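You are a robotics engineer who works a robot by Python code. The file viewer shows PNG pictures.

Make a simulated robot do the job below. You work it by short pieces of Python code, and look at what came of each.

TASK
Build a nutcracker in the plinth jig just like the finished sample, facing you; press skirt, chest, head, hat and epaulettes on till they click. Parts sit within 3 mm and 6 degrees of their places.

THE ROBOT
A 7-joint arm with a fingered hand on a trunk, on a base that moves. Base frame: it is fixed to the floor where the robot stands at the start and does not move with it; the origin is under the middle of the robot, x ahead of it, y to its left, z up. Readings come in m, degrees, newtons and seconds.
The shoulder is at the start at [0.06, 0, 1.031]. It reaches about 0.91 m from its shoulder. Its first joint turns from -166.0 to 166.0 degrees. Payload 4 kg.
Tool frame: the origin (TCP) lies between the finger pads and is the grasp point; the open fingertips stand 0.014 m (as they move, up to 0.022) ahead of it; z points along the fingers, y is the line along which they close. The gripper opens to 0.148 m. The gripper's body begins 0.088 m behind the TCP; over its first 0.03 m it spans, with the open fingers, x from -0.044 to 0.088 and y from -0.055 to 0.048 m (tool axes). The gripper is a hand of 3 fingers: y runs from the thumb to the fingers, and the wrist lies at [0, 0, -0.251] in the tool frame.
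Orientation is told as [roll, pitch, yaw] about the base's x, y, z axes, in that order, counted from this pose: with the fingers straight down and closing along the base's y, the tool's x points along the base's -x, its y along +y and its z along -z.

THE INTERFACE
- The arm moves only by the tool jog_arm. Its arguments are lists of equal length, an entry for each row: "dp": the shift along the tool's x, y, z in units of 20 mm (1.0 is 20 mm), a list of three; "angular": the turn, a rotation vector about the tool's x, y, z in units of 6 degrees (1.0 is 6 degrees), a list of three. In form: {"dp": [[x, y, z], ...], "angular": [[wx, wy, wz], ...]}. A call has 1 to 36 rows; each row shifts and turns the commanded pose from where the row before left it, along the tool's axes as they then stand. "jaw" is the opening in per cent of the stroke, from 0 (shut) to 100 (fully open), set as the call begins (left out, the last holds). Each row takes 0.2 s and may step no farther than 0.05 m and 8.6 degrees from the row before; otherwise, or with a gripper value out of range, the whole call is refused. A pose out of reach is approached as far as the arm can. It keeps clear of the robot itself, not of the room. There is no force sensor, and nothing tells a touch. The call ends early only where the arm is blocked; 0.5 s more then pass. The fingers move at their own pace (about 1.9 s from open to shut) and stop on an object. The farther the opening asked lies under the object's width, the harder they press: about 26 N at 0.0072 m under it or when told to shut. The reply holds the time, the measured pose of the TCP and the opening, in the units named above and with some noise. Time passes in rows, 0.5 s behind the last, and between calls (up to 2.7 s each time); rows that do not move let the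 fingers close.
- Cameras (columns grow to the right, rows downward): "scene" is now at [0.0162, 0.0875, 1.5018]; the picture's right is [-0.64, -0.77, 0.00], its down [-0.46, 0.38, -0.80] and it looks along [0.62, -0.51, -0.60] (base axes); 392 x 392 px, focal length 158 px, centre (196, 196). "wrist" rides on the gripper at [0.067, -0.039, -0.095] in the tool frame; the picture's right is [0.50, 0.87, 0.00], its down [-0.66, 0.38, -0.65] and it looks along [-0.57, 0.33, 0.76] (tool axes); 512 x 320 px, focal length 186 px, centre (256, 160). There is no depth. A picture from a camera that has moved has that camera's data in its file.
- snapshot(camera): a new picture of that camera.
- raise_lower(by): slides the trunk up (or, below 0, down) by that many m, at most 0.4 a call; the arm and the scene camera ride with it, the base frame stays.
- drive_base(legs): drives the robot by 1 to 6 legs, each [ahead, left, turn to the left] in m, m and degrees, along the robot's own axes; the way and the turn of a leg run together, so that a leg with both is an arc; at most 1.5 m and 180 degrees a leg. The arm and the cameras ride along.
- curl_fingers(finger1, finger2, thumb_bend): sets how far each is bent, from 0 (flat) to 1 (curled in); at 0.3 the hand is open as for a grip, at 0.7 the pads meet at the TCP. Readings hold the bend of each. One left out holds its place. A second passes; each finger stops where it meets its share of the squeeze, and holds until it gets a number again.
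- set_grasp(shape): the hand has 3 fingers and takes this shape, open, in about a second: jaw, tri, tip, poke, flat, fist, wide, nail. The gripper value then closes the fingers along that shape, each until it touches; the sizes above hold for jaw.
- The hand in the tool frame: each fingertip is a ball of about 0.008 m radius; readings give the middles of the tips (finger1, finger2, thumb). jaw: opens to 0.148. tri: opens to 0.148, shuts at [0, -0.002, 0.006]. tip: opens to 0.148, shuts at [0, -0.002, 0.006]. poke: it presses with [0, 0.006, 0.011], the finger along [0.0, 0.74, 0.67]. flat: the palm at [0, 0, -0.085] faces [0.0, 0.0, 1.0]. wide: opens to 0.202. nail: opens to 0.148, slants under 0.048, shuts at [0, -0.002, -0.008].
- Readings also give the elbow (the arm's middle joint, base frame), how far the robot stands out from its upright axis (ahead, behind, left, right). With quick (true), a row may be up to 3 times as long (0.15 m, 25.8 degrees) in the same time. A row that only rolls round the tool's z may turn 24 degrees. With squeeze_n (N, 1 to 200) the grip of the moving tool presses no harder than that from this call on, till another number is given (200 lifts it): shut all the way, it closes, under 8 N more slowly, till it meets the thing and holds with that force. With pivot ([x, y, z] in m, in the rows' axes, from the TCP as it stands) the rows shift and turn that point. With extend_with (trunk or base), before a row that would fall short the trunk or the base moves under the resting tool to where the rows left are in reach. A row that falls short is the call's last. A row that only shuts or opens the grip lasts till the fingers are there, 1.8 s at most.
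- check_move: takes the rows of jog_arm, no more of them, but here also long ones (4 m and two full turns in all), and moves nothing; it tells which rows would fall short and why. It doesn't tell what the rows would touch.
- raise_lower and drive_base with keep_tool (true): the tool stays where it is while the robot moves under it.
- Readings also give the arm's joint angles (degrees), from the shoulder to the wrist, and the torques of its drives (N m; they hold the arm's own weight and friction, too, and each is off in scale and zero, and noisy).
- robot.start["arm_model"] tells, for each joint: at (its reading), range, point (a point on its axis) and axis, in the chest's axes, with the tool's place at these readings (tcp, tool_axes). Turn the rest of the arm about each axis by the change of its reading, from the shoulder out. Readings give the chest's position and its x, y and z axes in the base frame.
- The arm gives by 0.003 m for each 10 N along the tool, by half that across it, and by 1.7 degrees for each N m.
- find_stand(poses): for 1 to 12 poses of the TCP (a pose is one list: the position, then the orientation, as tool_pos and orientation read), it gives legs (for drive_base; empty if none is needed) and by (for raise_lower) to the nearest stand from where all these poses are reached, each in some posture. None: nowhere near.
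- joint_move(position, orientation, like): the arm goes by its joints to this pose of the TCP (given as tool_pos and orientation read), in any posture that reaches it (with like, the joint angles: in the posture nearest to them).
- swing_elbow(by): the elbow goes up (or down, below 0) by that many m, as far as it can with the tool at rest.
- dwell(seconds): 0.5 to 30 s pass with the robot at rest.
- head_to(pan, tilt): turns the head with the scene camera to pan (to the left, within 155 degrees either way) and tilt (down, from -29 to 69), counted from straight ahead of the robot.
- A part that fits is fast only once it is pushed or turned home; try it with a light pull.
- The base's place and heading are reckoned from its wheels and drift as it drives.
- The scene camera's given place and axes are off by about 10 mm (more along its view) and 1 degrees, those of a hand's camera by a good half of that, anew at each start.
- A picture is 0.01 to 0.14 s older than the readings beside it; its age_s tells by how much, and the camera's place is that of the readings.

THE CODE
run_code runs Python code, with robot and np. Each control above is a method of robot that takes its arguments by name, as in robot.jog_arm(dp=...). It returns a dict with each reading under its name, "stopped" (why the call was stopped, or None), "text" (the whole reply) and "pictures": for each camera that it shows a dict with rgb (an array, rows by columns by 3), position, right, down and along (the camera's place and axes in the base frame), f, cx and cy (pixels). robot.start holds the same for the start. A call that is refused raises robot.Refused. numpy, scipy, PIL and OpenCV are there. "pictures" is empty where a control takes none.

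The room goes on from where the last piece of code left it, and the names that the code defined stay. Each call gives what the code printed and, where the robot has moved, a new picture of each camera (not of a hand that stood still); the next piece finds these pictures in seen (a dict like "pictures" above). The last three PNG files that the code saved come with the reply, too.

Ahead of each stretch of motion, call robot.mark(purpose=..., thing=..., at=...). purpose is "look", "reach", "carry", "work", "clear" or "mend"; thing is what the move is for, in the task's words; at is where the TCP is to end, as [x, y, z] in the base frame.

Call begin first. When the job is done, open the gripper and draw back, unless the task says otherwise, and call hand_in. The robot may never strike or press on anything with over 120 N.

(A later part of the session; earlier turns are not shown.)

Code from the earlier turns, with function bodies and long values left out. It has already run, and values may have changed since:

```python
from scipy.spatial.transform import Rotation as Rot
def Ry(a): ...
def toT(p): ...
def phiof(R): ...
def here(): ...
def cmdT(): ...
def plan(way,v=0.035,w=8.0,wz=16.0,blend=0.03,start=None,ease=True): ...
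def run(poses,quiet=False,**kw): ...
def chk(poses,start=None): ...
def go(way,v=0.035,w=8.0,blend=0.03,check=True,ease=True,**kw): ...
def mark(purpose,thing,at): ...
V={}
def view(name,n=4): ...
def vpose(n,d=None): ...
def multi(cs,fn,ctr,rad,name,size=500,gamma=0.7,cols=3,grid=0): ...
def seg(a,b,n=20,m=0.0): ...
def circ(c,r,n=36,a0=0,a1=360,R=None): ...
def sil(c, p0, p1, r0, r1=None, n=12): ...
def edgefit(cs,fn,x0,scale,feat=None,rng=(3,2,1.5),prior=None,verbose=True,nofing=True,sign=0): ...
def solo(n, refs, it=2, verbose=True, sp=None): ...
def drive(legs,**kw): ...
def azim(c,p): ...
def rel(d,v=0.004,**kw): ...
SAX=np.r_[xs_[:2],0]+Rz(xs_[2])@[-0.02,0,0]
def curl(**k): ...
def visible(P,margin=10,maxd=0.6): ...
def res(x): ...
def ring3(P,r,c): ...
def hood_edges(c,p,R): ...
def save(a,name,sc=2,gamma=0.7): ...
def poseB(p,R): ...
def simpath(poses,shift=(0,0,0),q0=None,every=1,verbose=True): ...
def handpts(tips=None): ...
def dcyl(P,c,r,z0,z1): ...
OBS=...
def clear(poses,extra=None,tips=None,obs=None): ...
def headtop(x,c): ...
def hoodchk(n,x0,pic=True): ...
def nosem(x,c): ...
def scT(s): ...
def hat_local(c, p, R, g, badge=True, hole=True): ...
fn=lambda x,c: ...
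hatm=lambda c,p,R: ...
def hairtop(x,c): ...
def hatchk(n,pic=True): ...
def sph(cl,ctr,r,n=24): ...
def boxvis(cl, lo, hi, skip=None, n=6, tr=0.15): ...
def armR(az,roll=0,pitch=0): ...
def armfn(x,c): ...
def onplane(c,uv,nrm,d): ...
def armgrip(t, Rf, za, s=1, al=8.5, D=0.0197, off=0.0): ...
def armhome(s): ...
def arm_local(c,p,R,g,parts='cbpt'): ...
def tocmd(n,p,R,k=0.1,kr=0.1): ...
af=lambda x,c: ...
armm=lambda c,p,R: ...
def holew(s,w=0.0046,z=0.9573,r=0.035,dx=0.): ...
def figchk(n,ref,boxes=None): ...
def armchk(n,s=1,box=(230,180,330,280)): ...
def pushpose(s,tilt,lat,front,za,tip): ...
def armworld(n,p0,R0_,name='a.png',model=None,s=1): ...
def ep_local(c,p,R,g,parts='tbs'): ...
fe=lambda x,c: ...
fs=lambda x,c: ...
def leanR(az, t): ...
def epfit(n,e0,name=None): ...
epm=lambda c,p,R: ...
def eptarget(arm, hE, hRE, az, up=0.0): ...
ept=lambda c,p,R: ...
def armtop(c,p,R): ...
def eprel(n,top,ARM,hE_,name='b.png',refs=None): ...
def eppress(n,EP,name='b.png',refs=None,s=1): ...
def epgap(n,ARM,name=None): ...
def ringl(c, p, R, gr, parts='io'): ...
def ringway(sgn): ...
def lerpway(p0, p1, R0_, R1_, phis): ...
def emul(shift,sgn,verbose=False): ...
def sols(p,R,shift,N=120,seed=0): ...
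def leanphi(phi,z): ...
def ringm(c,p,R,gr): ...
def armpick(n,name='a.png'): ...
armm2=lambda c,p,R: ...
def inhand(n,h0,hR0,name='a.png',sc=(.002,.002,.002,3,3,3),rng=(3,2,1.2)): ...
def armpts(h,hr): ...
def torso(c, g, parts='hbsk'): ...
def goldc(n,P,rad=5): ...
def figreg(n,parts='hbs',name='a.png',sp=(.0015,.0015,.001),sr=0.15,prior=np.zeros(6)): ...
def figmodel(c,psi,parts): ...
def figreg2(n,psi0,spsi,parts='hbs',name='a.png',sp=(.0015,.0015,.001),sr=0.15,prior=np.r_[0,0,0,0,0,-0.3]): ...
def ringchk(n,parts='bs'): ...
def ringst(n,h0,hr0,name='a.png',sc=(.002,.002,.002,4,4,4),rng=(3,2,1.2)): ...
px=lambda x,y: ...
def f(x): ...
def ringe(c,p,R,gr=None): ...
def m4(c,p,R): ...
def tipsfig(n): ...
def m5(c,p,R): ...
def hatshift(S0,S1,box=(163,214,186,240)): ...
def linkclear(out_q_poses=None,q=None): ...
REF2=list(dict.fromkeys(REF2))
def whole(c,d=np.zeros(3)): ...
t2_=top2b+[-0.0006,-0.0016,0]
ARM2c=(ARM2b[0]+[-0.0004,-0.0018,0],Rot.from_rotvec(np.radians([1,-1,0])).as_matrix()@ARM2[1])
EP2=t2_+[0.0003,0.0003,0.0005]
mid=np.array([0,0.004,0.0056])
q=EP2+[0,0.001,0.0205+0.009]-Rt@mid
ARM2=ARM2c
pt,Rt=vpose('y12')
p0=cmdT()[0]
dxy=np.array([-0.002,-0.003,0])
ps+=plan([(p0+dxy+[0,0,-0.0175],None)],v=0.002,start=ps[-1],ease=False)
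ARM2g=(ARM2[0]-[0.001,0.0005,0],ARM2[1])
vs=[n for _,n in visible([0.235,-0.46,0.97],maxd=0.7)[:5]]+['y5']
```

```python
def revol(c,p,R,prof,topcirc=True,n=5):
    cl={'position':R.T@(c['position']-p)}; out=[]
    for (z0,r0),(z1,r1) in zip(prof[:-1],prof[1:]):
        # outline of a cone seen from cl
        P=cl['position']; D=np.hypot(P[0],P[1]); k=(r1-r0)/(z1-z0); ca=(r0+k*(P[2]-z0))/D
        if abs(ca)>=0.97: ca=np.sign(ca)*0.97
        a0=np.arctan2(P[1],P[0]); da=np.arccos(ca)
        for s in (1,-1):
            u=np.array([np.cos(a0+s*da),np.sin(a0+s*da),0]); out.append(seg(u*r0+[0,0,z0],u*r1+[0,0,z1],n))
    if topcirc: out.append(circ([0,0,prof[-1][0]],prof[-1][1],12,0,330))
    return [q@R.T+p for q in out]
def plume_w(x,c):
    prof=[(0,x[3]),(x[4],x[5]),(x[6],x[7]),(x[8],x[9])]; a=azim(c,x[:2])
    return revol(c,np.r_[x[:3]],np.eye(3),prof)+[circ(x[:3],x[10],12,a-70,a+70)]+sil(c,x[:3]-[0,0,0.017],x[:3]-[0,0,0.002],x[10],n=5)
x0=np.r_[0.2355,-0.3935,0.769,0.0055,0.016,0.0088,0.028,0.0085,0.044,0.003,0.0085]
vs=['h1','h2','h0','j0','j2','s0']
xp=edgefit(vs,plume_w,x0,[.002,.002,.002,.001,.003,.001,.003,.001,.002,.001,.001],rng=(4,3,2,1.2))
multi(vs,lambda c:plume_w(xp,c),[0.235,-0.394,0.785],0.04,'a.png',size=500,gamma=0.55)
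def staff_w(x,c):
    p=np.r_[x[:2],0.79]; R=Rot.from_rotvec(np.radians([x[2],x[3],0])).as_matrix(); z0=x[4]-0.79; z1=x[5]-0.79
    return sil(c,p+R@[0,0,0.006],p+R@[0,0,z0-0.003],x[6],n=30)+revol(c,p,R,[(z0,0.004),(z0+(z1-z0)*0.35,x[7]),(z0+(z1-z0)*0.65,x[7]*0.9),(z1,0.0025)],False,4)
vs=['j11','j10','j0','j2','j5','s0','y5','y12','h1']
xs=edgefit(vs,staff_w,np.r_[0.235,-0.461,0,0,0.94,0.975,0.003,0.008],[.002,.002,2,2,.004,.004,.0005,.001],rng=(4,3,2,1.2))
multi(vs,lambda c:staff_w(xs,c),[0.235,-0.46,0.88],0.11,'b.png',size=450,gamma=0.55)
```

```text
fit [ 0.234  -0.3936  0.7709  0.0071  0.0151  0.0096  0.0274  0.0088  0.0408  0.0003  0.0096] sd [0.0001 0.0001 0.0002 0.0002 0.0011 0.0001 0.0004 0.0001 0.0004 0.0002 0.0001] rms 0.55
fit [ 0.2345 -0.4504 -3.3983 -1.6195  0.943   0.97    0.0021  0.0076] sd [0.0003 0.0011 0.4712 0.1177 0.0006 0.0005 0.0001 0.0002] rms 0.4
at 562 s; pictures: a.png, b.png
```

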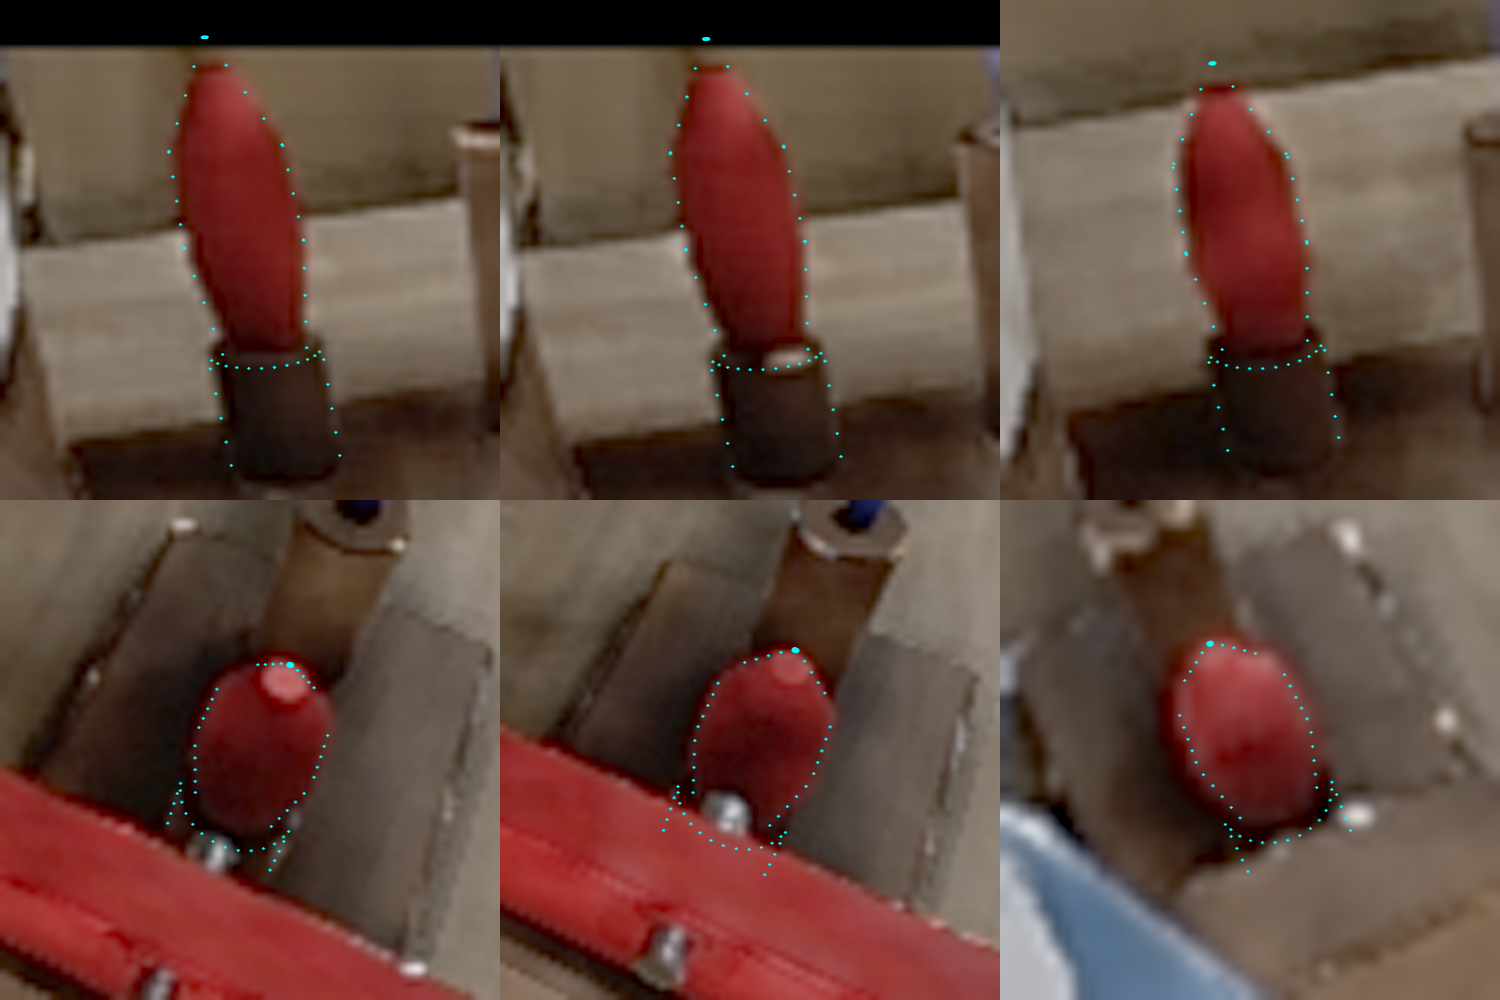

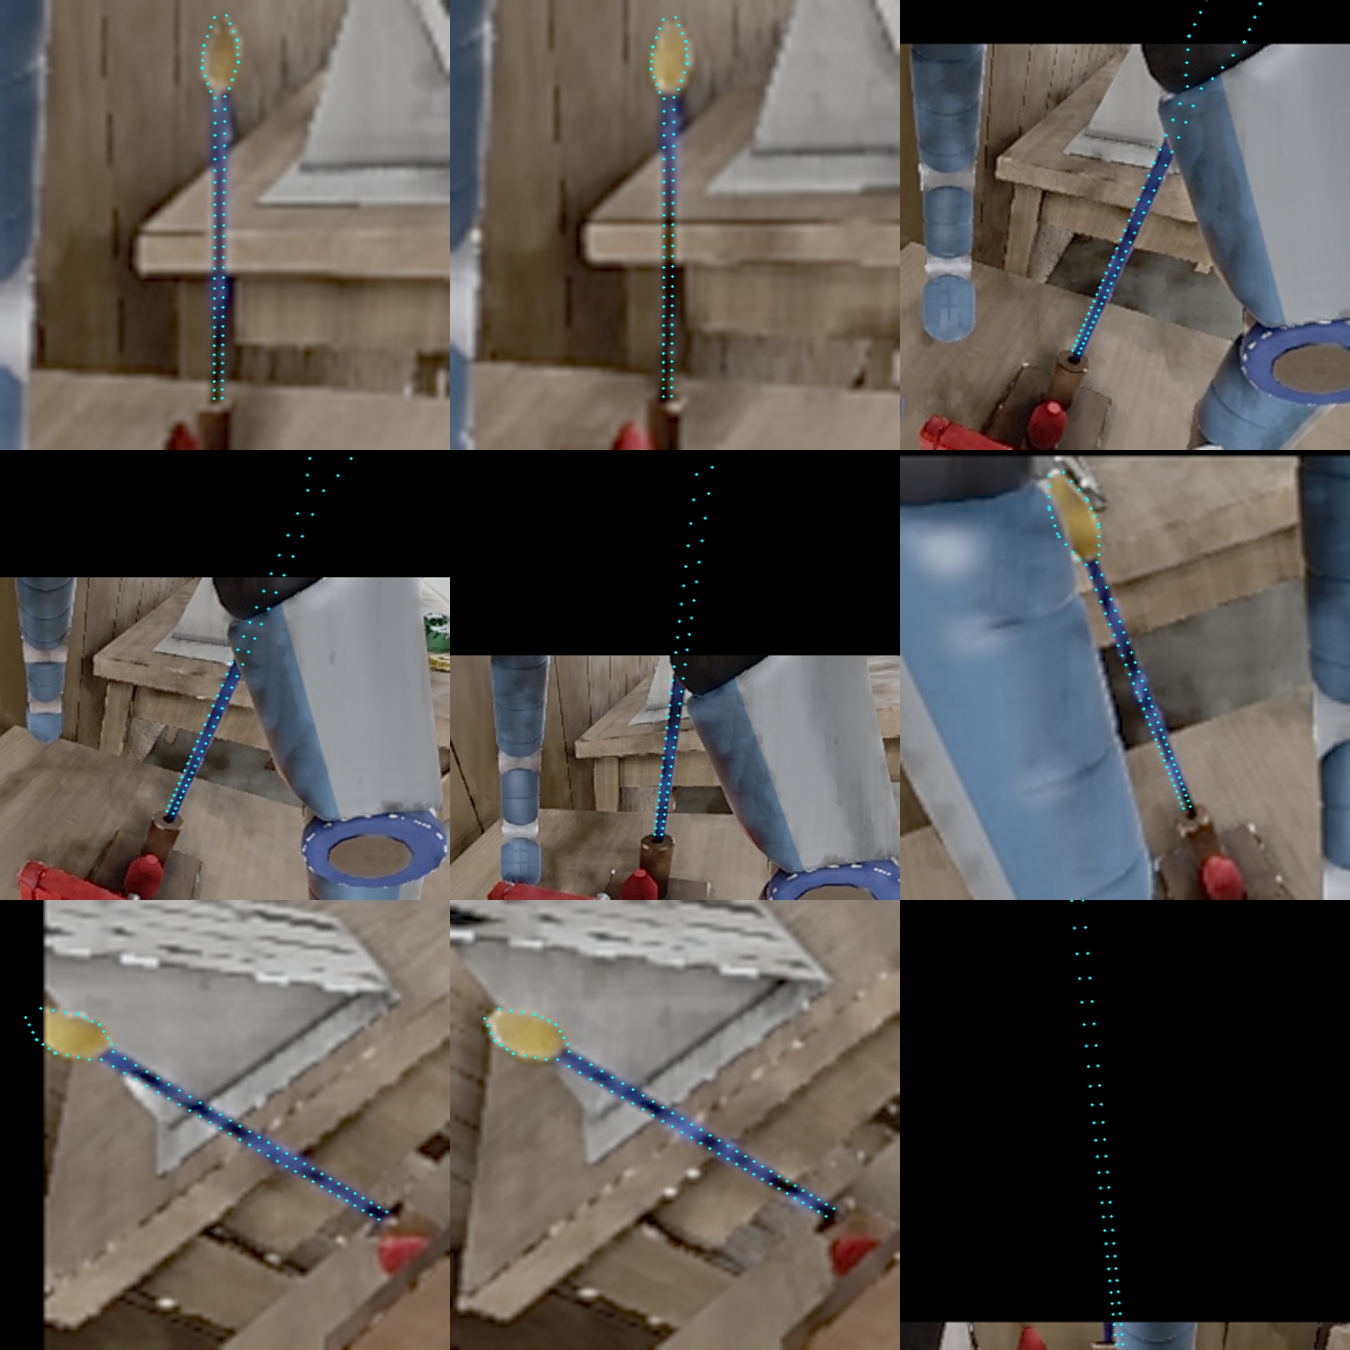

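```python
SX=np.array(SAX[:2]); print(SAX)
for yaw in (0,):
    pass
Ph=np.array([0.249+0.040,-0.024-0.040,0.965])
print(visible(Ph)[:20]); print(visible([0.249,-0.024,1.10])[:20])
vs=['r0','r4','r7','o6','o11','s1']
multi(vs,lambda c:[Ph[None]],Ph-[0,0,0.03],0.09,'a.png',size=500,gamma=0.55)
vs=[n for _,n in visible([0.249,-0.024,1.10])[:6]]
multi(vs,None,[0.249,-0.024,1.08],0.06,'b.png',size=500,gamma=0.55); print(vs)
```

```text
[ 0.2489 -0.0238  0.    ]
[(0.171, 'g5'), (0.196, 'd4'), (0.207, 'd3'), (0.21, 'd2'), (0.218, 'l3'), (0.218, 'l4'), (0.243, 'h5'), (0.255, 'm6'), (0.255, 'm7'), (0.255, 'r0'), (0.256, 'h4'), (0.259, 'm5'), (0.26, 'm4'), (0.261, 'm3'), (0.262, 'e3'), (0.265, 'h3'), (0.266, 'i5'), (0.266, 'i8'), (0.266, 'm2'), (0.268, 'i4')]
[(0.223, 'n10'), (0.223, 'n8'), (0.225, 'n9'), (0.227, 'n7'), (0.229, 'm1'), (0.232, 'n6'), (0.245, 'n5'), (0.394, 'w0'), (0.394, 'w1'), (0.394, 'w2'), (0.394, 'w3'), (0.394, 'w4'), (0.394, 'w5'), (0.394, 'w6'), (0.4, 't2'), (0.4, 't3'), (0.4, 't4'), (0.4, 'u0'), (0.4, 'u1'), (0.4, 'u2')]
Traceback (most recent call last):
  File "code339", line 7, in <module>
    multi(vs,lambda c:[Ph[None]],Ph-[0,0,0.03],0.09,'a.png',size=500,gamma=0.55)
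    ~~~~~^^^^^^^^^^^^^^^^^^^^^^^^^^^^^^^^^^^^^^^^^^^^^^^^^^^^^^^^^^^^^^^^^^^^^^^
  File "code16", line 24, in multi
    ims.append(cv2.resize(overlay(c,fn(c) if fn else [],(u[0]-h,u[1]-h,u[0]+h,u[1]+h),size/(2*h),gamma,grid=grid),(size,size)))
                          ~~~~~~~^^^^^^^^^^^^^^^^^^^^^^^^^^^^^^^^^^^^^^^^^^^^^^^^^^^^^^^^^^^^^^^^^^^^^^^^^^^^^^^^
  File "code16", line 5, in overlay
    a=cv2.resize(a,None,fx=sc,fy=sc,interpolation=cv2.INTER_CUBIC); a=np.ascontiguousarray((255*(np.clip(a,0,255)/255)**gamma).astype(np.uint8))
cv2.error: OpenCV(4.12.0) /io/opencv/modules/imgproc/src/resize.cpp:4208: error: (-215:Assertion failed) !ssize.empty() in function 'resize'
at 562 s; pictures: none, as the robot has not moved
```

```python
vs=['r0','r4','r7','o6','m6','h3']
multi(vs,lambda c:[Ph[None]],Ph-[0,0,0.03],0.09,'a.png',size=500,gamma=0.55)
vs=['n10','n5','m1','n7','t0','x7']
multi(vs,None,[0.249,-0.024,1.09],0.05,'b.png',size=500,gamma=0.55); print(vs)
```

```text
['n10', 'n5', 'm1', 'n7', 't0', 'x7']
at 562 s; pictures: a.png, b.png
```

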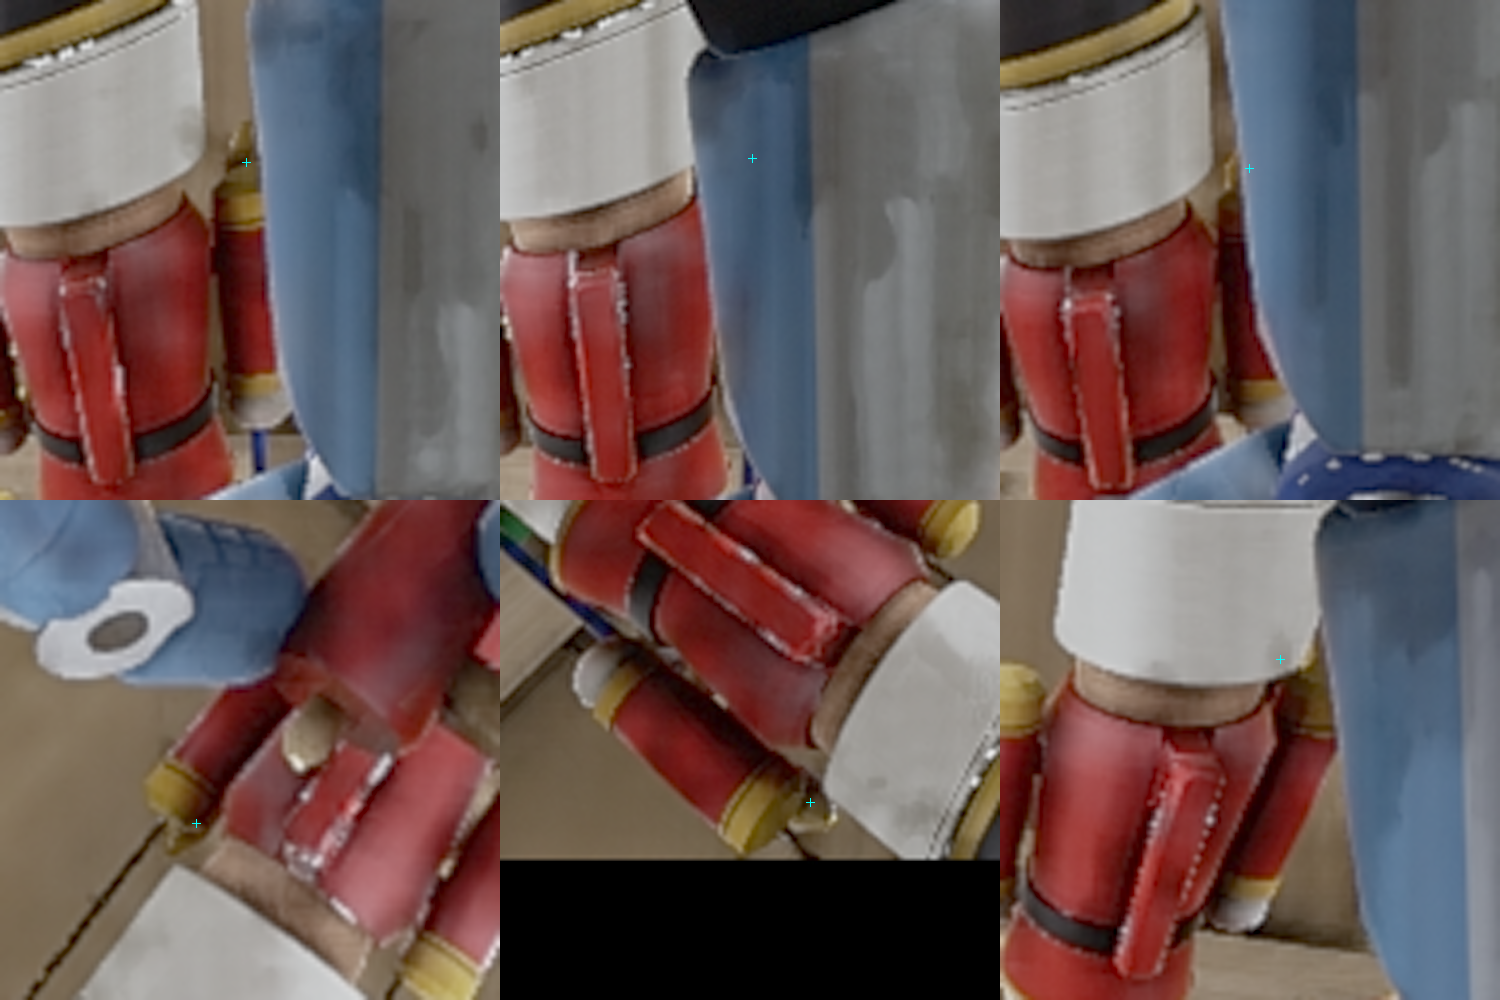

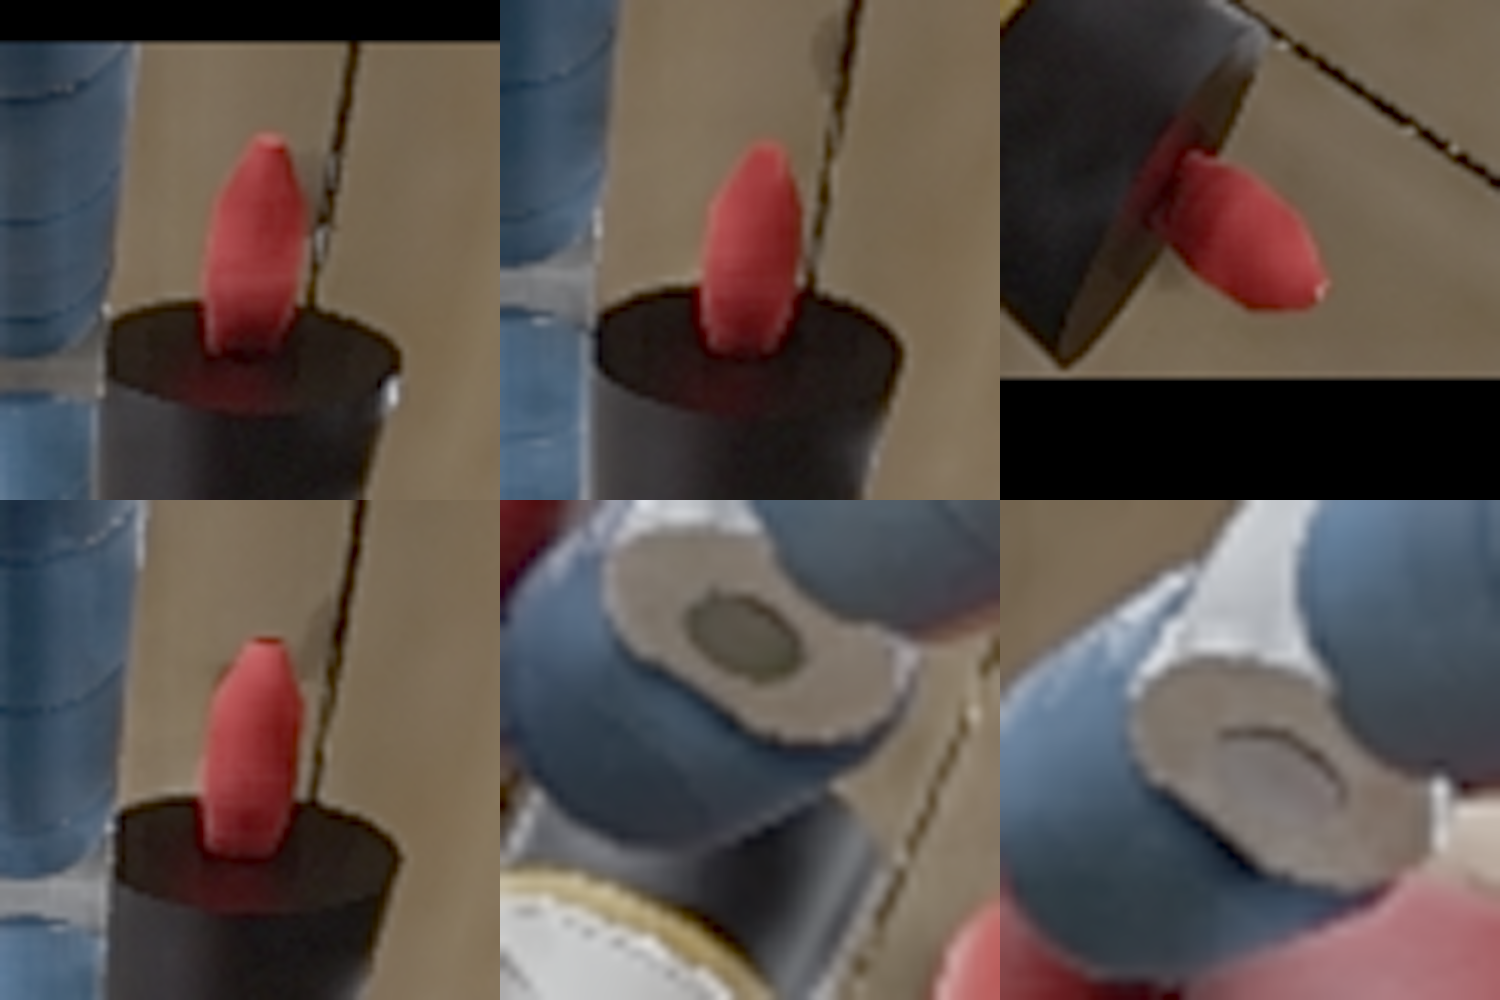

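```python
def Rside(az,pitch=0.):
    # hand horizontal, fingers toward azimuth az, tool x up (camera on top); pitch>0 tips the fingers down
    z=np.array([np.cos(np.radians(az)),np.sin(np.radians(az)),0]); x=np.array([0,0,1.]); R=np.c_[x,np.cross(z,x),z]
    return R@Ry(-pitch)
print(Rside(0,30)[:,2],phiof(Rside(-75,89.9)))
OBS['arm2']=(np.array([0.0568,0.0635]),0.013,0.89,0.983)
OBS['staff']=(np.array([0.2345,-0.445]),0.012,0.74,0.972); OBS['plume']=(np.array([0.234,-0.3936]),0.01,0.74,0.81)
SG=np.array([0.232,-0.443,0.919]); RINGp=np.array([0.0295,0.0635,0.906])
sh=np.array([0,-0.11,0])
A1=[(cmdT()[0]+[0.01,0.025,0.04],None),(np.array([0.11,0.09,1.125]),leanphi(-95,[0,-0.1,-1]))]
def staffway(azp):
    Rp_=Rside(azp)
    w=[(np.array([0.15,-0.16,1.12]),leanphi(-20,[0.05,-0.15,-1])),(np.array([0.19,-0.30,1.04]),leanphi(60,[0.2,-0.6,-0.8])),(SG-0.06*Rp_[:,2]+[0,0,0.01],Rside(azp,12)),(SG,Rp_),(SG+[0,0,0.05],Rp_)]
    w+=[(np.array([0.15,-0.34,1.15]),Rside(-80)),(np.array([0.02,-0.13,1.175]),Rside(-88)),(np.array([-0.035,0.02,1.15]),Rside(-70)),(RINGp+[-0.02,0.012,0.185],Rside(-35)),(RINGp+[0,0,0.17],Rside(-30)),(RINGp+[0,0,0.03],Rside(-30))]
    return w
for azp in (-75,-85):
    w=staffway(azp); ps1=plan(A1,v=0.03); W_=[(p,R) for p,R in ps1[1::2]]+[ps1[-1]]+[(p-sh,R) for p,R in w]
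    print(azp,len(W_),chk(W_))
ps=plan(w,v=0.04,w=8.3,blend=0.02,start=(ps1[-1][0]+sh,ps1[-1][1]))
o1=simpath(ps1,every=20); o_=simpath(ps,shift=sh,q0=o1[-1][0],every=6)
```

```text
[ 0.866  0.    -0.5  ] 135.0
-75 17 every row is in reach
-85 17 every row is in reach
0 [0.059 0.082 1.02 ] [-65  10 -30 124 -16  62 133] e 0.0 elbow [-0.168  0.04   1.44 ] wrist [0.056 0.18  1.251]
10 [0.11  0.09  1.125] [-57   2 -34 108  -4  73  59] e 0.0 elbow [-0.182 -0.008  1.449] wrist [0.11  0.115 1.374]
0 [ 0.112 -0.028  1.125] [-57   2 -35 108  -5  72  54] e 0.0 elbow [-0.182 -0.12   1.449] wrist [ 0.112 -0.002  1.374]
6 [ 0.139 -0.12   1.121] [-49   1 -41 110  -8  69  -7] e 0.0 elbow [-0.18  -0.131  1.45 ] wrist [ 0.131 -0.085  1.369]
12 [ 0.163 -0.207  1.093] [-42   9 -43 110 -15  63 -60] e 0.0 elbow [-0.147 -0.109  1.443] wrist [ 0.158 -0.125  1.33 ]
18 [ 0.187 -0.288  1.047] [-32  14 -37 120 -40  43 -87] e 0.0 elbow [-0.118 -0.102  1.434] wrist [ 0.146 -0.146  1.249]
24 [ 0.209 -0.344  0.982] [ -29   40  -35  114  -55   46 -105] e 0.0 elbow [-0.003 -0.043  1.354] wrist [ 0.201 -0.132  1.116]
30 [ 0.231 -0.433  0.923] [ -26   74  -40  103  -73   53 -107] e 0.0 elbow [ 0.086 -0.015  1.182] wrist [ 0.209 -0.183  0.932]
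36 [ 0.166 -0.361  1.114] [ -50   41  -53  129  -81   59 -115] e 0.0 elbow [-0.046  0.021  1.354] wrist [ 0.127 -0.113  1.114]
42 [ 0.049 -0.177  1.169] [ -84   24  -50  132  -53   94 -126] e 0.0 elbow [-0.178  0.015  1.411] wrist [0.033 0.073 1.169]
48 [-0.03   0.027  1.143] [-107   34  -36  117  -37  106 -126] e 0.0 elbow [-0.263  0.069  1.375] wrist [-0.132  0.255  1.143]
54 [0.029 0.064 1.015] [-105   47  -22  130  -59   79 -103] e 0.0 elbow [-0.277  0.121  1.321] wrist [-0.188  0.189  1.015]
57 [0.029 0.064 0.936] [-103   61  -19  123  -56   75  -97] e 0.0 elbow [-0.278  0.164  1.247] wrist [-0.188  0.189  0.936]
at 562 s; pictures: scene, wrist
```

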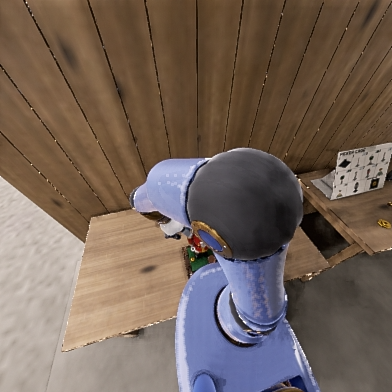

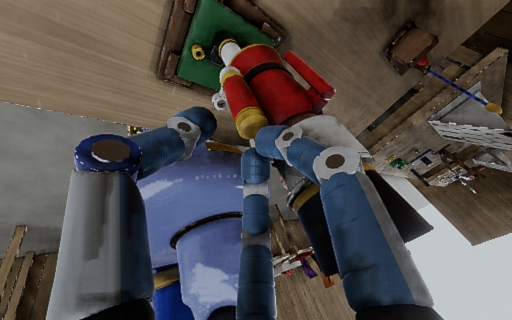

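```python
A1=[(cmdT()[0]+[0.008,0.025,0.035],None),(np.array([0.14,0.09,1.135]),leanphi(-85,[0,-0.1,-1]))]
ps=plan(A1,v=0.028,w=8.2,blend=0.02); clear(ps); o1=simpath(ps,every=4); print(chk(ps))
e=ps[-1]; clear([(e[0]+sh*t,e[1]) for t in np.linspace(0,1,6)],obs={k:OBS[k] for k in('hat','sample top','sample plume')})
mark('reach','staff',SG)
run(ps)
view('z0',4)
r=drive([[0,-0.11,0]]); print(r['stopped'],toT(r['elbow']))
view('z1',6); solo('z1',REF2+['s0','j0','i0'],sp=np.r_[.01,.01,.001,.002,.002,.02]); save(V['z1']['rgb'],'a.png',2)
```

```text
body (0.0337, 0, [-0.008, 0.004, 0.007])
   head (0.0163, 0, [-0.008, 0.004, 0.007])
   beard (0.0482, 0, [-0.008, 0.004, 0.007])
   handle (0.0484, 0, [0.007, 0.005, 0.006])
   sample (0.1227, 0, [0.033, 0.023, -0.035])
   sample top (0.1099, 11, [-0.022, 0.011, -0.012])
   hat (0.0157, 0, [0.02, 0.014, -0.012])
   arm1 (0.0894, 0, [-0.008, 0.004, 0.007])
   jig (0.2199, 0, [-0.0, -0.036, 0.006])
   wall (0.2925, 11, [0.0, 0.0, -0.125])
   staff (0.5219, 11, [-0.036, 0.018, -0.035])
   rack (0.4533, 0, [0.007, 0.005, 0.006])
   sample plume (0.114, 11, [-0.036, 0.018, -0.035])
   arm2 (0.0218, 0, [-0.008, 0.004, 0.007])
   ring (0.0942, 0, [-0.0, -0.036, 0.006])
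   plume (0.5213, 0, [0.007, 0.005, 0.006])
0 [0.058 0.082 1.019] [-65  10 -30 124 -16  61 133] e 0.0 elbow [-0.168  0.04   1.44 ] wrist [0.055 0.18  1.249]
4 [0.088 0.096 1.072] [-62   6 -30 116 -15  67 107] e 0.0 elbow [-0.176  0.017  1.446] wrist [0.077 0.172 1.311]
8 [0.123 0.092 1.114] [-56   5 -32 108  -7  71  66] e 0.0 elbow [-0.173  0.006  1.447] wrist [0.115 0.133 1.361]
11 [0.14  0.09  1.135] [-52   7 -33 101  -2  75  45] e 0.0 elbow [-0.163  0.012  1.444] wrist [0.14  0.115 1.384]
every row is in reach
   hat (0.0378, 4, [-0.0, -0.036, 0.006])
   sample top (0.0664, 5, [0.02, 0.014, -0.012])
   sample plume (0.0618, 5, [0.033, 0.023, -0.035])
t 564.6 T [0.1413 0.0889 1.133 ] rpy [   2.4   -4.9 -114.9] phi -84.9 err mm [ 1.3 -1.1 -2. ] deg [ 0.26 -0.1   0.24] w 0.0257 stop None
  q [-49.1, 6.6, -30.0, 101.5, -2.0, 74.5, 44.8] tau [-0.32, -12.08, -0.34, -6.38, -0.18, -0.05, -0.01] bend [0.7, 0.69, 0.55]
z0 mount [ 0.0693 -0.0377 -0.0955] [-37.01 -21.32  57.23] | vs cmd [ 0.0684 -0.0364 -0.0938] [-36.89 -20.99  57.1 ]
t 565.9 T [ 0.1413 -0.0192  1.1331] rpy [   2.5   -5.1 -114.9] phi -84.9 err mm [-1.5  0.2 -1.9] deg [ 0.03 -0.1   0.18] w 0.0257 stop None
  q [-49.2, 6.5, -29.9, 101.6, -2.1, 74.5, 45.1] tau [-0.1, -11.8, -0.54, -6.91, -0.25, 0.24, -0.01] bend [0.7, 0.69, 0.55]
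  chest [-0.2786 -0.142   1.1137] heading 0.35
None [-0.163  -0.1014  1.4456]
z1 mount [ 0.0676 -0.0377 -0.0958] [-36.93 -21.3   57.42] | vs cmd [ 0.0671 -0.0395 -0.094 ] [-36.99 -21.12  57.3 ]
z1 matches [('a1', 54), ('a6', 48), ('d2', 52), ('g6', 35), ('h3', 29), ('i2', 45), ('k3', 51), ('k8', 51), ('j12', 52), ('k0', 14), ('n5', 52), ('n10', 53), ('o6', 44), ('o11', 36), ('p9', 54), ('r8', 71), ('y0', 3), ('s0', 59), ('i0', 28)] d [-1.17  0.5  -0.38] [ 0.02  0.   -0.29] rms 0.1 pose [ 0.1408 -0.0186  1.1331]
at 566 s; pictures: scene, wrist, a.png
```

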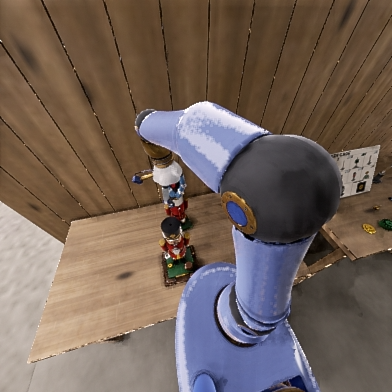

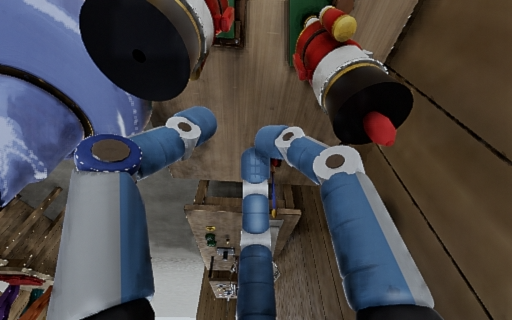

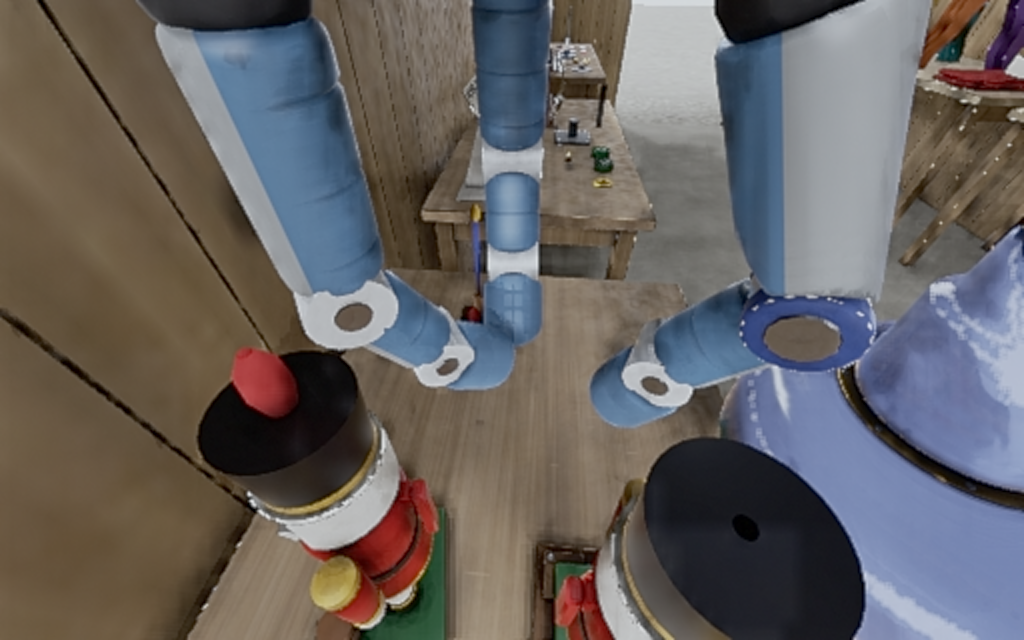

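```python
AZP=-62; Rp_=Rside(AZP)
way=[(np.array([0.175,-0.17,1.125]),leanphi(-10,[0.05,-0.15,-1])),(np.array([0.19,-0.30,1.04]),leanphi(75,[0.3,-0.55,-0.8])),(SG-0.08*Rp_[:,2]+[0,0,0.004],Rp_)]
ps=plan(way,v=0.035,w=8.3,blend=0.03); clear(ps); print(len(ps),chk(ps+[(SG,Rp_)]))
o_=simpath(ps+[(SG,Rp_)],every=5); linkclear(o_)
```

```text
body (0.0708, 28, [0.0, 0.0, -0.245])
   head (0.0696, 27, [0.0, 0.0, -0.245])
   beard (0.1051, 28, [0.0, 0.0, -0.245])
   handle (0.0842, 27, [0.0, 0.0, -0.245])
   sample (0.06, 27, [0.0, 0.0, -0.245])
   sample top (0.0597, 2, [0.02, 0.014, -0.012])
   hat (0.0433, 0, [-0.0, -0.036, 0.006])
   arm1 (0.0486, 28, [0.0, 0.0, -0.245])
   jig (0.1189, 31, [0.0, 0.0, -0.245])
   wall (0.2084, 26, [-0.0, -0.057, -0.035])
   staff (0.0552, 31, [-0.007, 0.004, 0.007])
   rack (0.0748, 31, [-0.035, 0.019, -0.035])
   sample plume (0.0537, 2, [0.033, 0.023, -0.035])
   arm2 (0.1377, 27, [0.0, 0.0, -0.245])
   ring (0.1602, 29, [0.0, 0.0, -0.245])
   plume (0.0946, 31, [-0.021, 0.011, -0.012])
32 every row is in reach
0 [ 0.145 -0.028  1.134] [-48   6 -30 102  -2  75  40] e 0.0 elbow [-0.159 -0.102  1.445] wrist [ 0.145 -0.002  1.384]
5 [ 0.162 -0.111  1.129] [-40   5 -32 104  -5  71 -11] e 0.0 elbow [-0.159 -0.116  1.446] wrist [ 0.157 -0.077  1.377]
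10 [ 0.177 -0.187  1.114] [-32   7 -34 106 -10  66 -58] e 0.0 elbow [-0.147 -0.12   1.444] wrist [ 0.167 -0.132  1.358]
15 [ 0.184 -0.248  1.074] [-26   9 -28 115 -29  52 -84] e 0.0 elbow [-0.137 -0.12   1.442] wrist [ 0.153 -0.136  1.296]
20 [ 0.19  -0.304  1.033] [-25  12 -31 128 -58  35 -94] e 0.0 elbow [-0.121 -0.115  1.437] wrist [ 0.12  -0.156  1.222]
25 [ 0.192 -0.338  0.978] [-33  37 -34 131 -91  44 -76] e 0.0 elbow [-0.016 -0.033  1.362] wrist [ 0.119 -0.121  1.08 ]
30 [ 0.194 -0.37   0.926] [ -34   69  -34  129 -106   60  -68] e 0.0 elbow [0.061 0.025 1.207] wrist [ 0.08  -0.147  0.932]
32 [ 0.232 -0.443  0.919] [ -24   74  -39  120 -116   58  -67] e 0.0 elbow [ 0.093 -0.024  1.177] wrist [ 0.114 -0.222  0.919]
links {'hat': -0.027, 'sample top': 0.07, 'sample plume': 0.087, 'sample': 0.065, 'staff': 0.196, 'plume': 0.181}
at 566 s; pictures: scene, wrist
```

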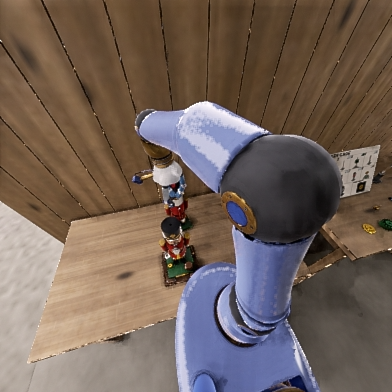

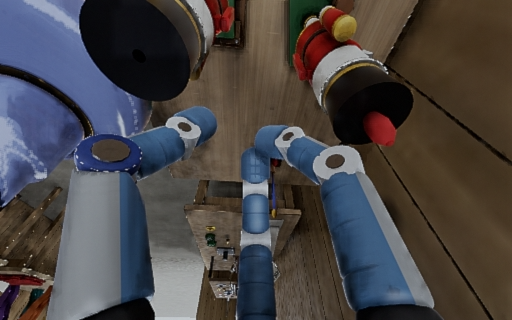

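```python
AZP=-38; Rp_=Rside(AZP); print(phiof(Rside(AZP,89.9)))
way=[(np.array([0.16,-0.19,1.125]),leanphi(-150,[0.03,-0.05,-1])),(np.array([0.17,-0.33,1.06]),Rside(AZP,55)),(SG-0.06*Rp_[:,2]+[0,0,0.012],Rp_)]
ps=plan(way,v=0.035,w=8.3,blend=0.03); clear(ps)
carry=[(SG,Rp_),(SG+[0,0,0.05],Rp_),(np.array([0.20,-0.40,1.10]),Rside(-60)),(np.array([0.12,-0.30,1.175]),Rside(-85)),(np.array([0.02,-0.13,1.175]),Rside(-88)),(np.array([-0.035,0.02,1.15]),Rside(-70)),(RINGp+[-0.02,0.012,0.185],Rside(-35)),(RINGp+[0,0,0.17],Rside(-30)),(RINGp+[0,0,0.03],Rside(-30))]
print(len(ps),chk(ps[::2]+[ps[-1]]+carry))
o_=simpath(ps,every=3); linkclear(o_)
ps2=plan(carry,v=0.04,w=8.3,blend=0.02,start=ps[-1]); o2=simpath(ps2,q0=o_[-1][0],every=3); linkclear(o2)
```

```text
172.00000000000003
   body (0.142, 0, [-0.0, -0.036, 0.006])
   head (0.0871, 0, [-0.0, -0.036, 0.006])
   beard (0.1499, 0, [-0.0, -0.036, 0.006])
   handle (0.1292, 0, [-0.0, -0.036, 0.006])
   sample (0.1222, 1, [0.007, 0.005, 0.006])
   sample top (0.0605, 1, [0.02, 0.014, -0.012])
   hat (0.043, 0, [-0.0, -0.036, 0.006])
   arm1 (0.1403, 1, [-0.0, -0.036, 0.006])
   jig (0.1879, 21, [0.0, 0.0, -0.245])
   wall (0.2076, 8, [0.067, -0.039, -0.105])
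   staff (0.0354, 21, [-0.007, 0.004, 0.007])
   rack (0.0998, 21, [-0.035, 0.019, -0.035])
   sample plume (0.05, 1, [0.033, 0.023, -0.035])
   arm2 (0.1565, 0, [-0.0, -0.036, 0.006])
   ring (0.2341, 0, [-0.0, -0.036, 0.006])
   plume (0.1039, 21, [-0.035, 0.019, -0.035])
22 would fall short: row 9, 10, 11, 12, 13 (row 9: joint 4 at its end (1 is at the shoulder); short by 0.008 m and 3.0 degrees; another posture of the arm reaches the last pose; with extend_with the robot looks for a place from which the rows are in reach)
0 [ 0.144 -0.031  1.134] [-49   6 -31 102  -2  74  48] e 0.0 elbow [-0.161 -0.104  1.445] wrist [ 0.144 -0.007  1.384]
3 [ 0.151 -0.096  1.131] [-43   4 -35 105  -2  72  63] e 0.0 elbow [-0.166 -0.121  1.448] wrist [ 0.149 -0.078  1.381]
6 [ 0.157 -0.161  1.127] [-36   4 -39 106  -1  70  77] e 0.0 elbow [-0.165 -0.131  1.448] wrist [ 0.152 -0.147  1.377]
9 [ 0.163 -0.229  1.107] [-32  -1 -42 115  -6  55  93] e 0.0 elbow [-0.187 -0.15   1.451] wrist [ 0.119 -0.202  1.353]
12 [ 0.168 -0.299  1.075] [-26  -4 -42 128 -23  30 120] e 0.0 elbow [-0.206 -0.162  1.452] wrist [ 0.071 -0.232  1.296]
15 [ 0.174 -0.349  1.028] [123 -32  91 144 -47 -22 163] e 0.0 elbow [-0.093 -0.01   1.399] wrist [ 0.025 -0.233  1.193]
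18 [ 0.18  -0.383  0.97 ] [135 -84 111 147   5 -60 170] e 0.0163 elbow [0.043 0.072 1.136] wrist [ 0.009 -0.235  1.036]
21 [ 0.185 -0.406  0.931] [153 -84 136 140  38 -84 147] e 0.0 elbow [ 0.094 -0.012  1.123] wrist [-0.013 -0.252  0.931]
links {'hat': -0.04, 'sample top': 0.066, 'sample plume': 0.085, 'sample': 0.088, 'staff': 0.256, 'plume': 0.254}
0 [ 0.202 -0.419  0.927] [156 -83 135 136  36 -83 145] e 0.0 elbow [ 0.1   -0.027  1.127] wrist [ 0.004 -0.265  0.927]
3 [ 0.225 -0.434  0.997] [152 -71 126 137  30 -70 139] e 0.0 elbow [ 0.083 -0.015  1.202] wrist [ 0.041 -0.264  0.997]
6 [ 0.195 -0.394  1.103] [125 -59 107 140  55 -37 111] e 0.0 elbow [-0.025  0.081  1.28 ] wrist [ 0.075 -0.174  1.103]
9 [ 0.131 -0.314  1.164] [104 -43 105 134 113 -55  51] e 0.0 elbow [-0.127  0.078  1.355] wrist [ 0.094 -0.066  1.164]
12 [ 0.07  -0.215  1.175] [ 85 -39 105 133 130 -75  42] e 0.0 elbow [-0.203  0.08   1.369] wrist [0.055 0.035 1.175]
15 [ 0.013 -0.111  1.172] [ 70 -41 110 128 144 -91  40] e 0.0 elbow [-0.265  0.085  1.361] wrist [-0.006  0.139  1.172]
18 [-0.028 -0.     1.153] [ 56 -49 113 119 152 -96  36] e 0.0 elbow [-0.339  0.094  1.325] wrist [-0.103  0.239  1.153]
21 [-0.009  0.052  1.116] [ 49 -51 119 121 147 -83  41] e 0.0 elbow [-0.375  0.083  1.313] wrist [-0.171  0.243  1.116]
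24 [0.029 0.064 1.055] [ 46 -57 123 132 138 -60  54] e 0.0 elbow [-0.403  0.09   1.279] wrist [-0.188  0.189  1.056]
27 [0.029 0.064 0.948] [ 52 -73 135 125 147 -56  61] e 0.0 elbow [-0.402  0.133  1.186] wrist [-0.188  0.189  0.948]
28 [0.029 0.064 0.936] [ 53 -75 136 124 148 -55  61] e 0.0 elbow [-0.402  0.136  1.175] wrist [-0.188  0.189  0.936]
links {'hat': -0.01, 'sample top': 0.058, 'sample plume': 0.076, 'sample': 0.083, 'staff': 0.197, 'plume': 0.203}
at 566 s; pictures: scene, wrist
```

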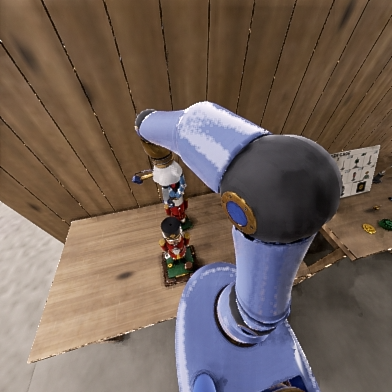

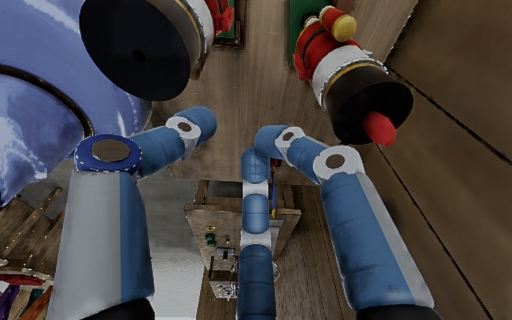

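```python
AZP=-68; Rp_=Rside(AZP)
V3=SG-0.05*Rp_[:,2]+[0,0,0.125]
way=[(np.array([0.18,-0.17,1.125]),leanphi(-10,[0.03,-0.1,-1])),(np.array([0.205,-0.30,1.09]),leanphi(80,[0.2,-0.55,-0.8])),(V3,Rp_)]
ps=plan(way,v=0.035,w=8.3,blend=0.03); clear(ps,obs={k:OBS[k] for k in('hat','sample top','sample plume','staff','head')}); print(len(ps),chk(ps+[(V3-[0,0,0.125],Rp_),(SG,Rp_)]))
o_=simpath(ps,every=5); linkclear(o_)
ps2=plan([(V3-[0,0,0.125],Rp_),(SG,Rp_)],v=0.03,start=ps[-1]); o2=simpath(ps2,q0=o_[-1][0],every=3); linkclear(o2)
```

```text
hat (0.0434, 0, [-0.0, -0.036, 0.006])
   sample top (0.0591, 2, [0.02, 0.014, -0.012])
   sample plume (0.0528, 2, [0.033, 0.023, -0.035])
   staff (0.0635, 31, [-0.021, 0.011, -0.012])
   head (0.0876, 0, [-0.0, -0.036, 0.006])
32 every row is in reach
0 [ 0.145 -0.028  1.134] [-48   6 -30 102  -2  74  40] e 0.0 elbow [-0.159 -0.102  1.445] wrist [ 0.145 -0.003  1.384]
5 [ 0.165 -0.11   1.129] [-39   6 -33 104  -3  71 -13] e 0.0 elbow [-0.156 -0.116  1.446] wrist [ 0.161 -0.084  1.378]
10 [ 0.183 -0.185  1.121] [-29   9 -34 102  -4  70 -62] e 0.0 elbow [-0.135 -0.117  1.441] wrist [ 0.181 -0.144  1.368]
15 [ 0.194 -0.241  1.106] [-27  12 -32 104 -19  64 -93] e 0.0 elbow [-0.121 -0.112  1.437] wrist [ 0.187 -0.141  1.335]
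20 [ 0.204 -0.297  1.09 ] [ -25   10  -30  115  -39   49 -118] e 0.0 elbow [-0.129 -0.12   1.44 ] wrist [ 0.159 -0.157  1.293]
25 [ 0.209 -0.347  1.067] [ -31   24  -35  122  -73   50 -109] e 0.0 elbow [-0.067 -0.072  1.408] wrist [ 0.159 -0.13   1.181]
30 [ 0.213 -0.394  1.045] [ -32   46  -40  130 -105   59  -91] e 0.0 elbow [ 0.016 -0.021  1.326] wrist [ 0.123 -0.16   1.052]
31 [ 0.213 -0.397  1.044] [ -31   48  -40  130 -107   60  -90] e 0.0 elbow [ 0.022 -0.021  1.319] wrist [ 0.119 -0.164  1.044]
links {'hat': 0.065, 'sample top': 0.073, 'sample plume': 0.086, 'sample': 0.084, 'staff': 0.254, 'plume': 0.294}
0 [ 0.213 -0.397  1.029] [ -30   50  -38  129 -107   61  -89] e 0.0 elbow [ 0.031 -0.02   1.308] wrist [ 0.119 -0.164  1.029]
3 [ 0.213 -0.397  0.949] [ -27   64  -32  124 -104   63  -81] e 0.0 elbow [ 0.071 -0.015  1.235] wrist [ 0.119 -0.164  0.949]
6 [ 0.229 -0.436  0.919] [ -21   70  -33  117 -107   61  -78] e 0.0 elbow [ 0.094 -0.041  1.198] wrist [ 0.135 -0.203  0.919]
7 [ 0.232 -0.443  0.919] [ -20   71  -33  116 -108   61  -78] e 0.0 elbow [ 0.095 -0.046  1.196] wrist [ 0.138 -0.211  0.919]
links {'hat': 0.016, 'sample top': 0.069, 'sample plume': 0.088, 'sample': 0.058, 'staff': 0.195, 'plume': 0.179}
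at 566 s; pictures: scene, wrist
```

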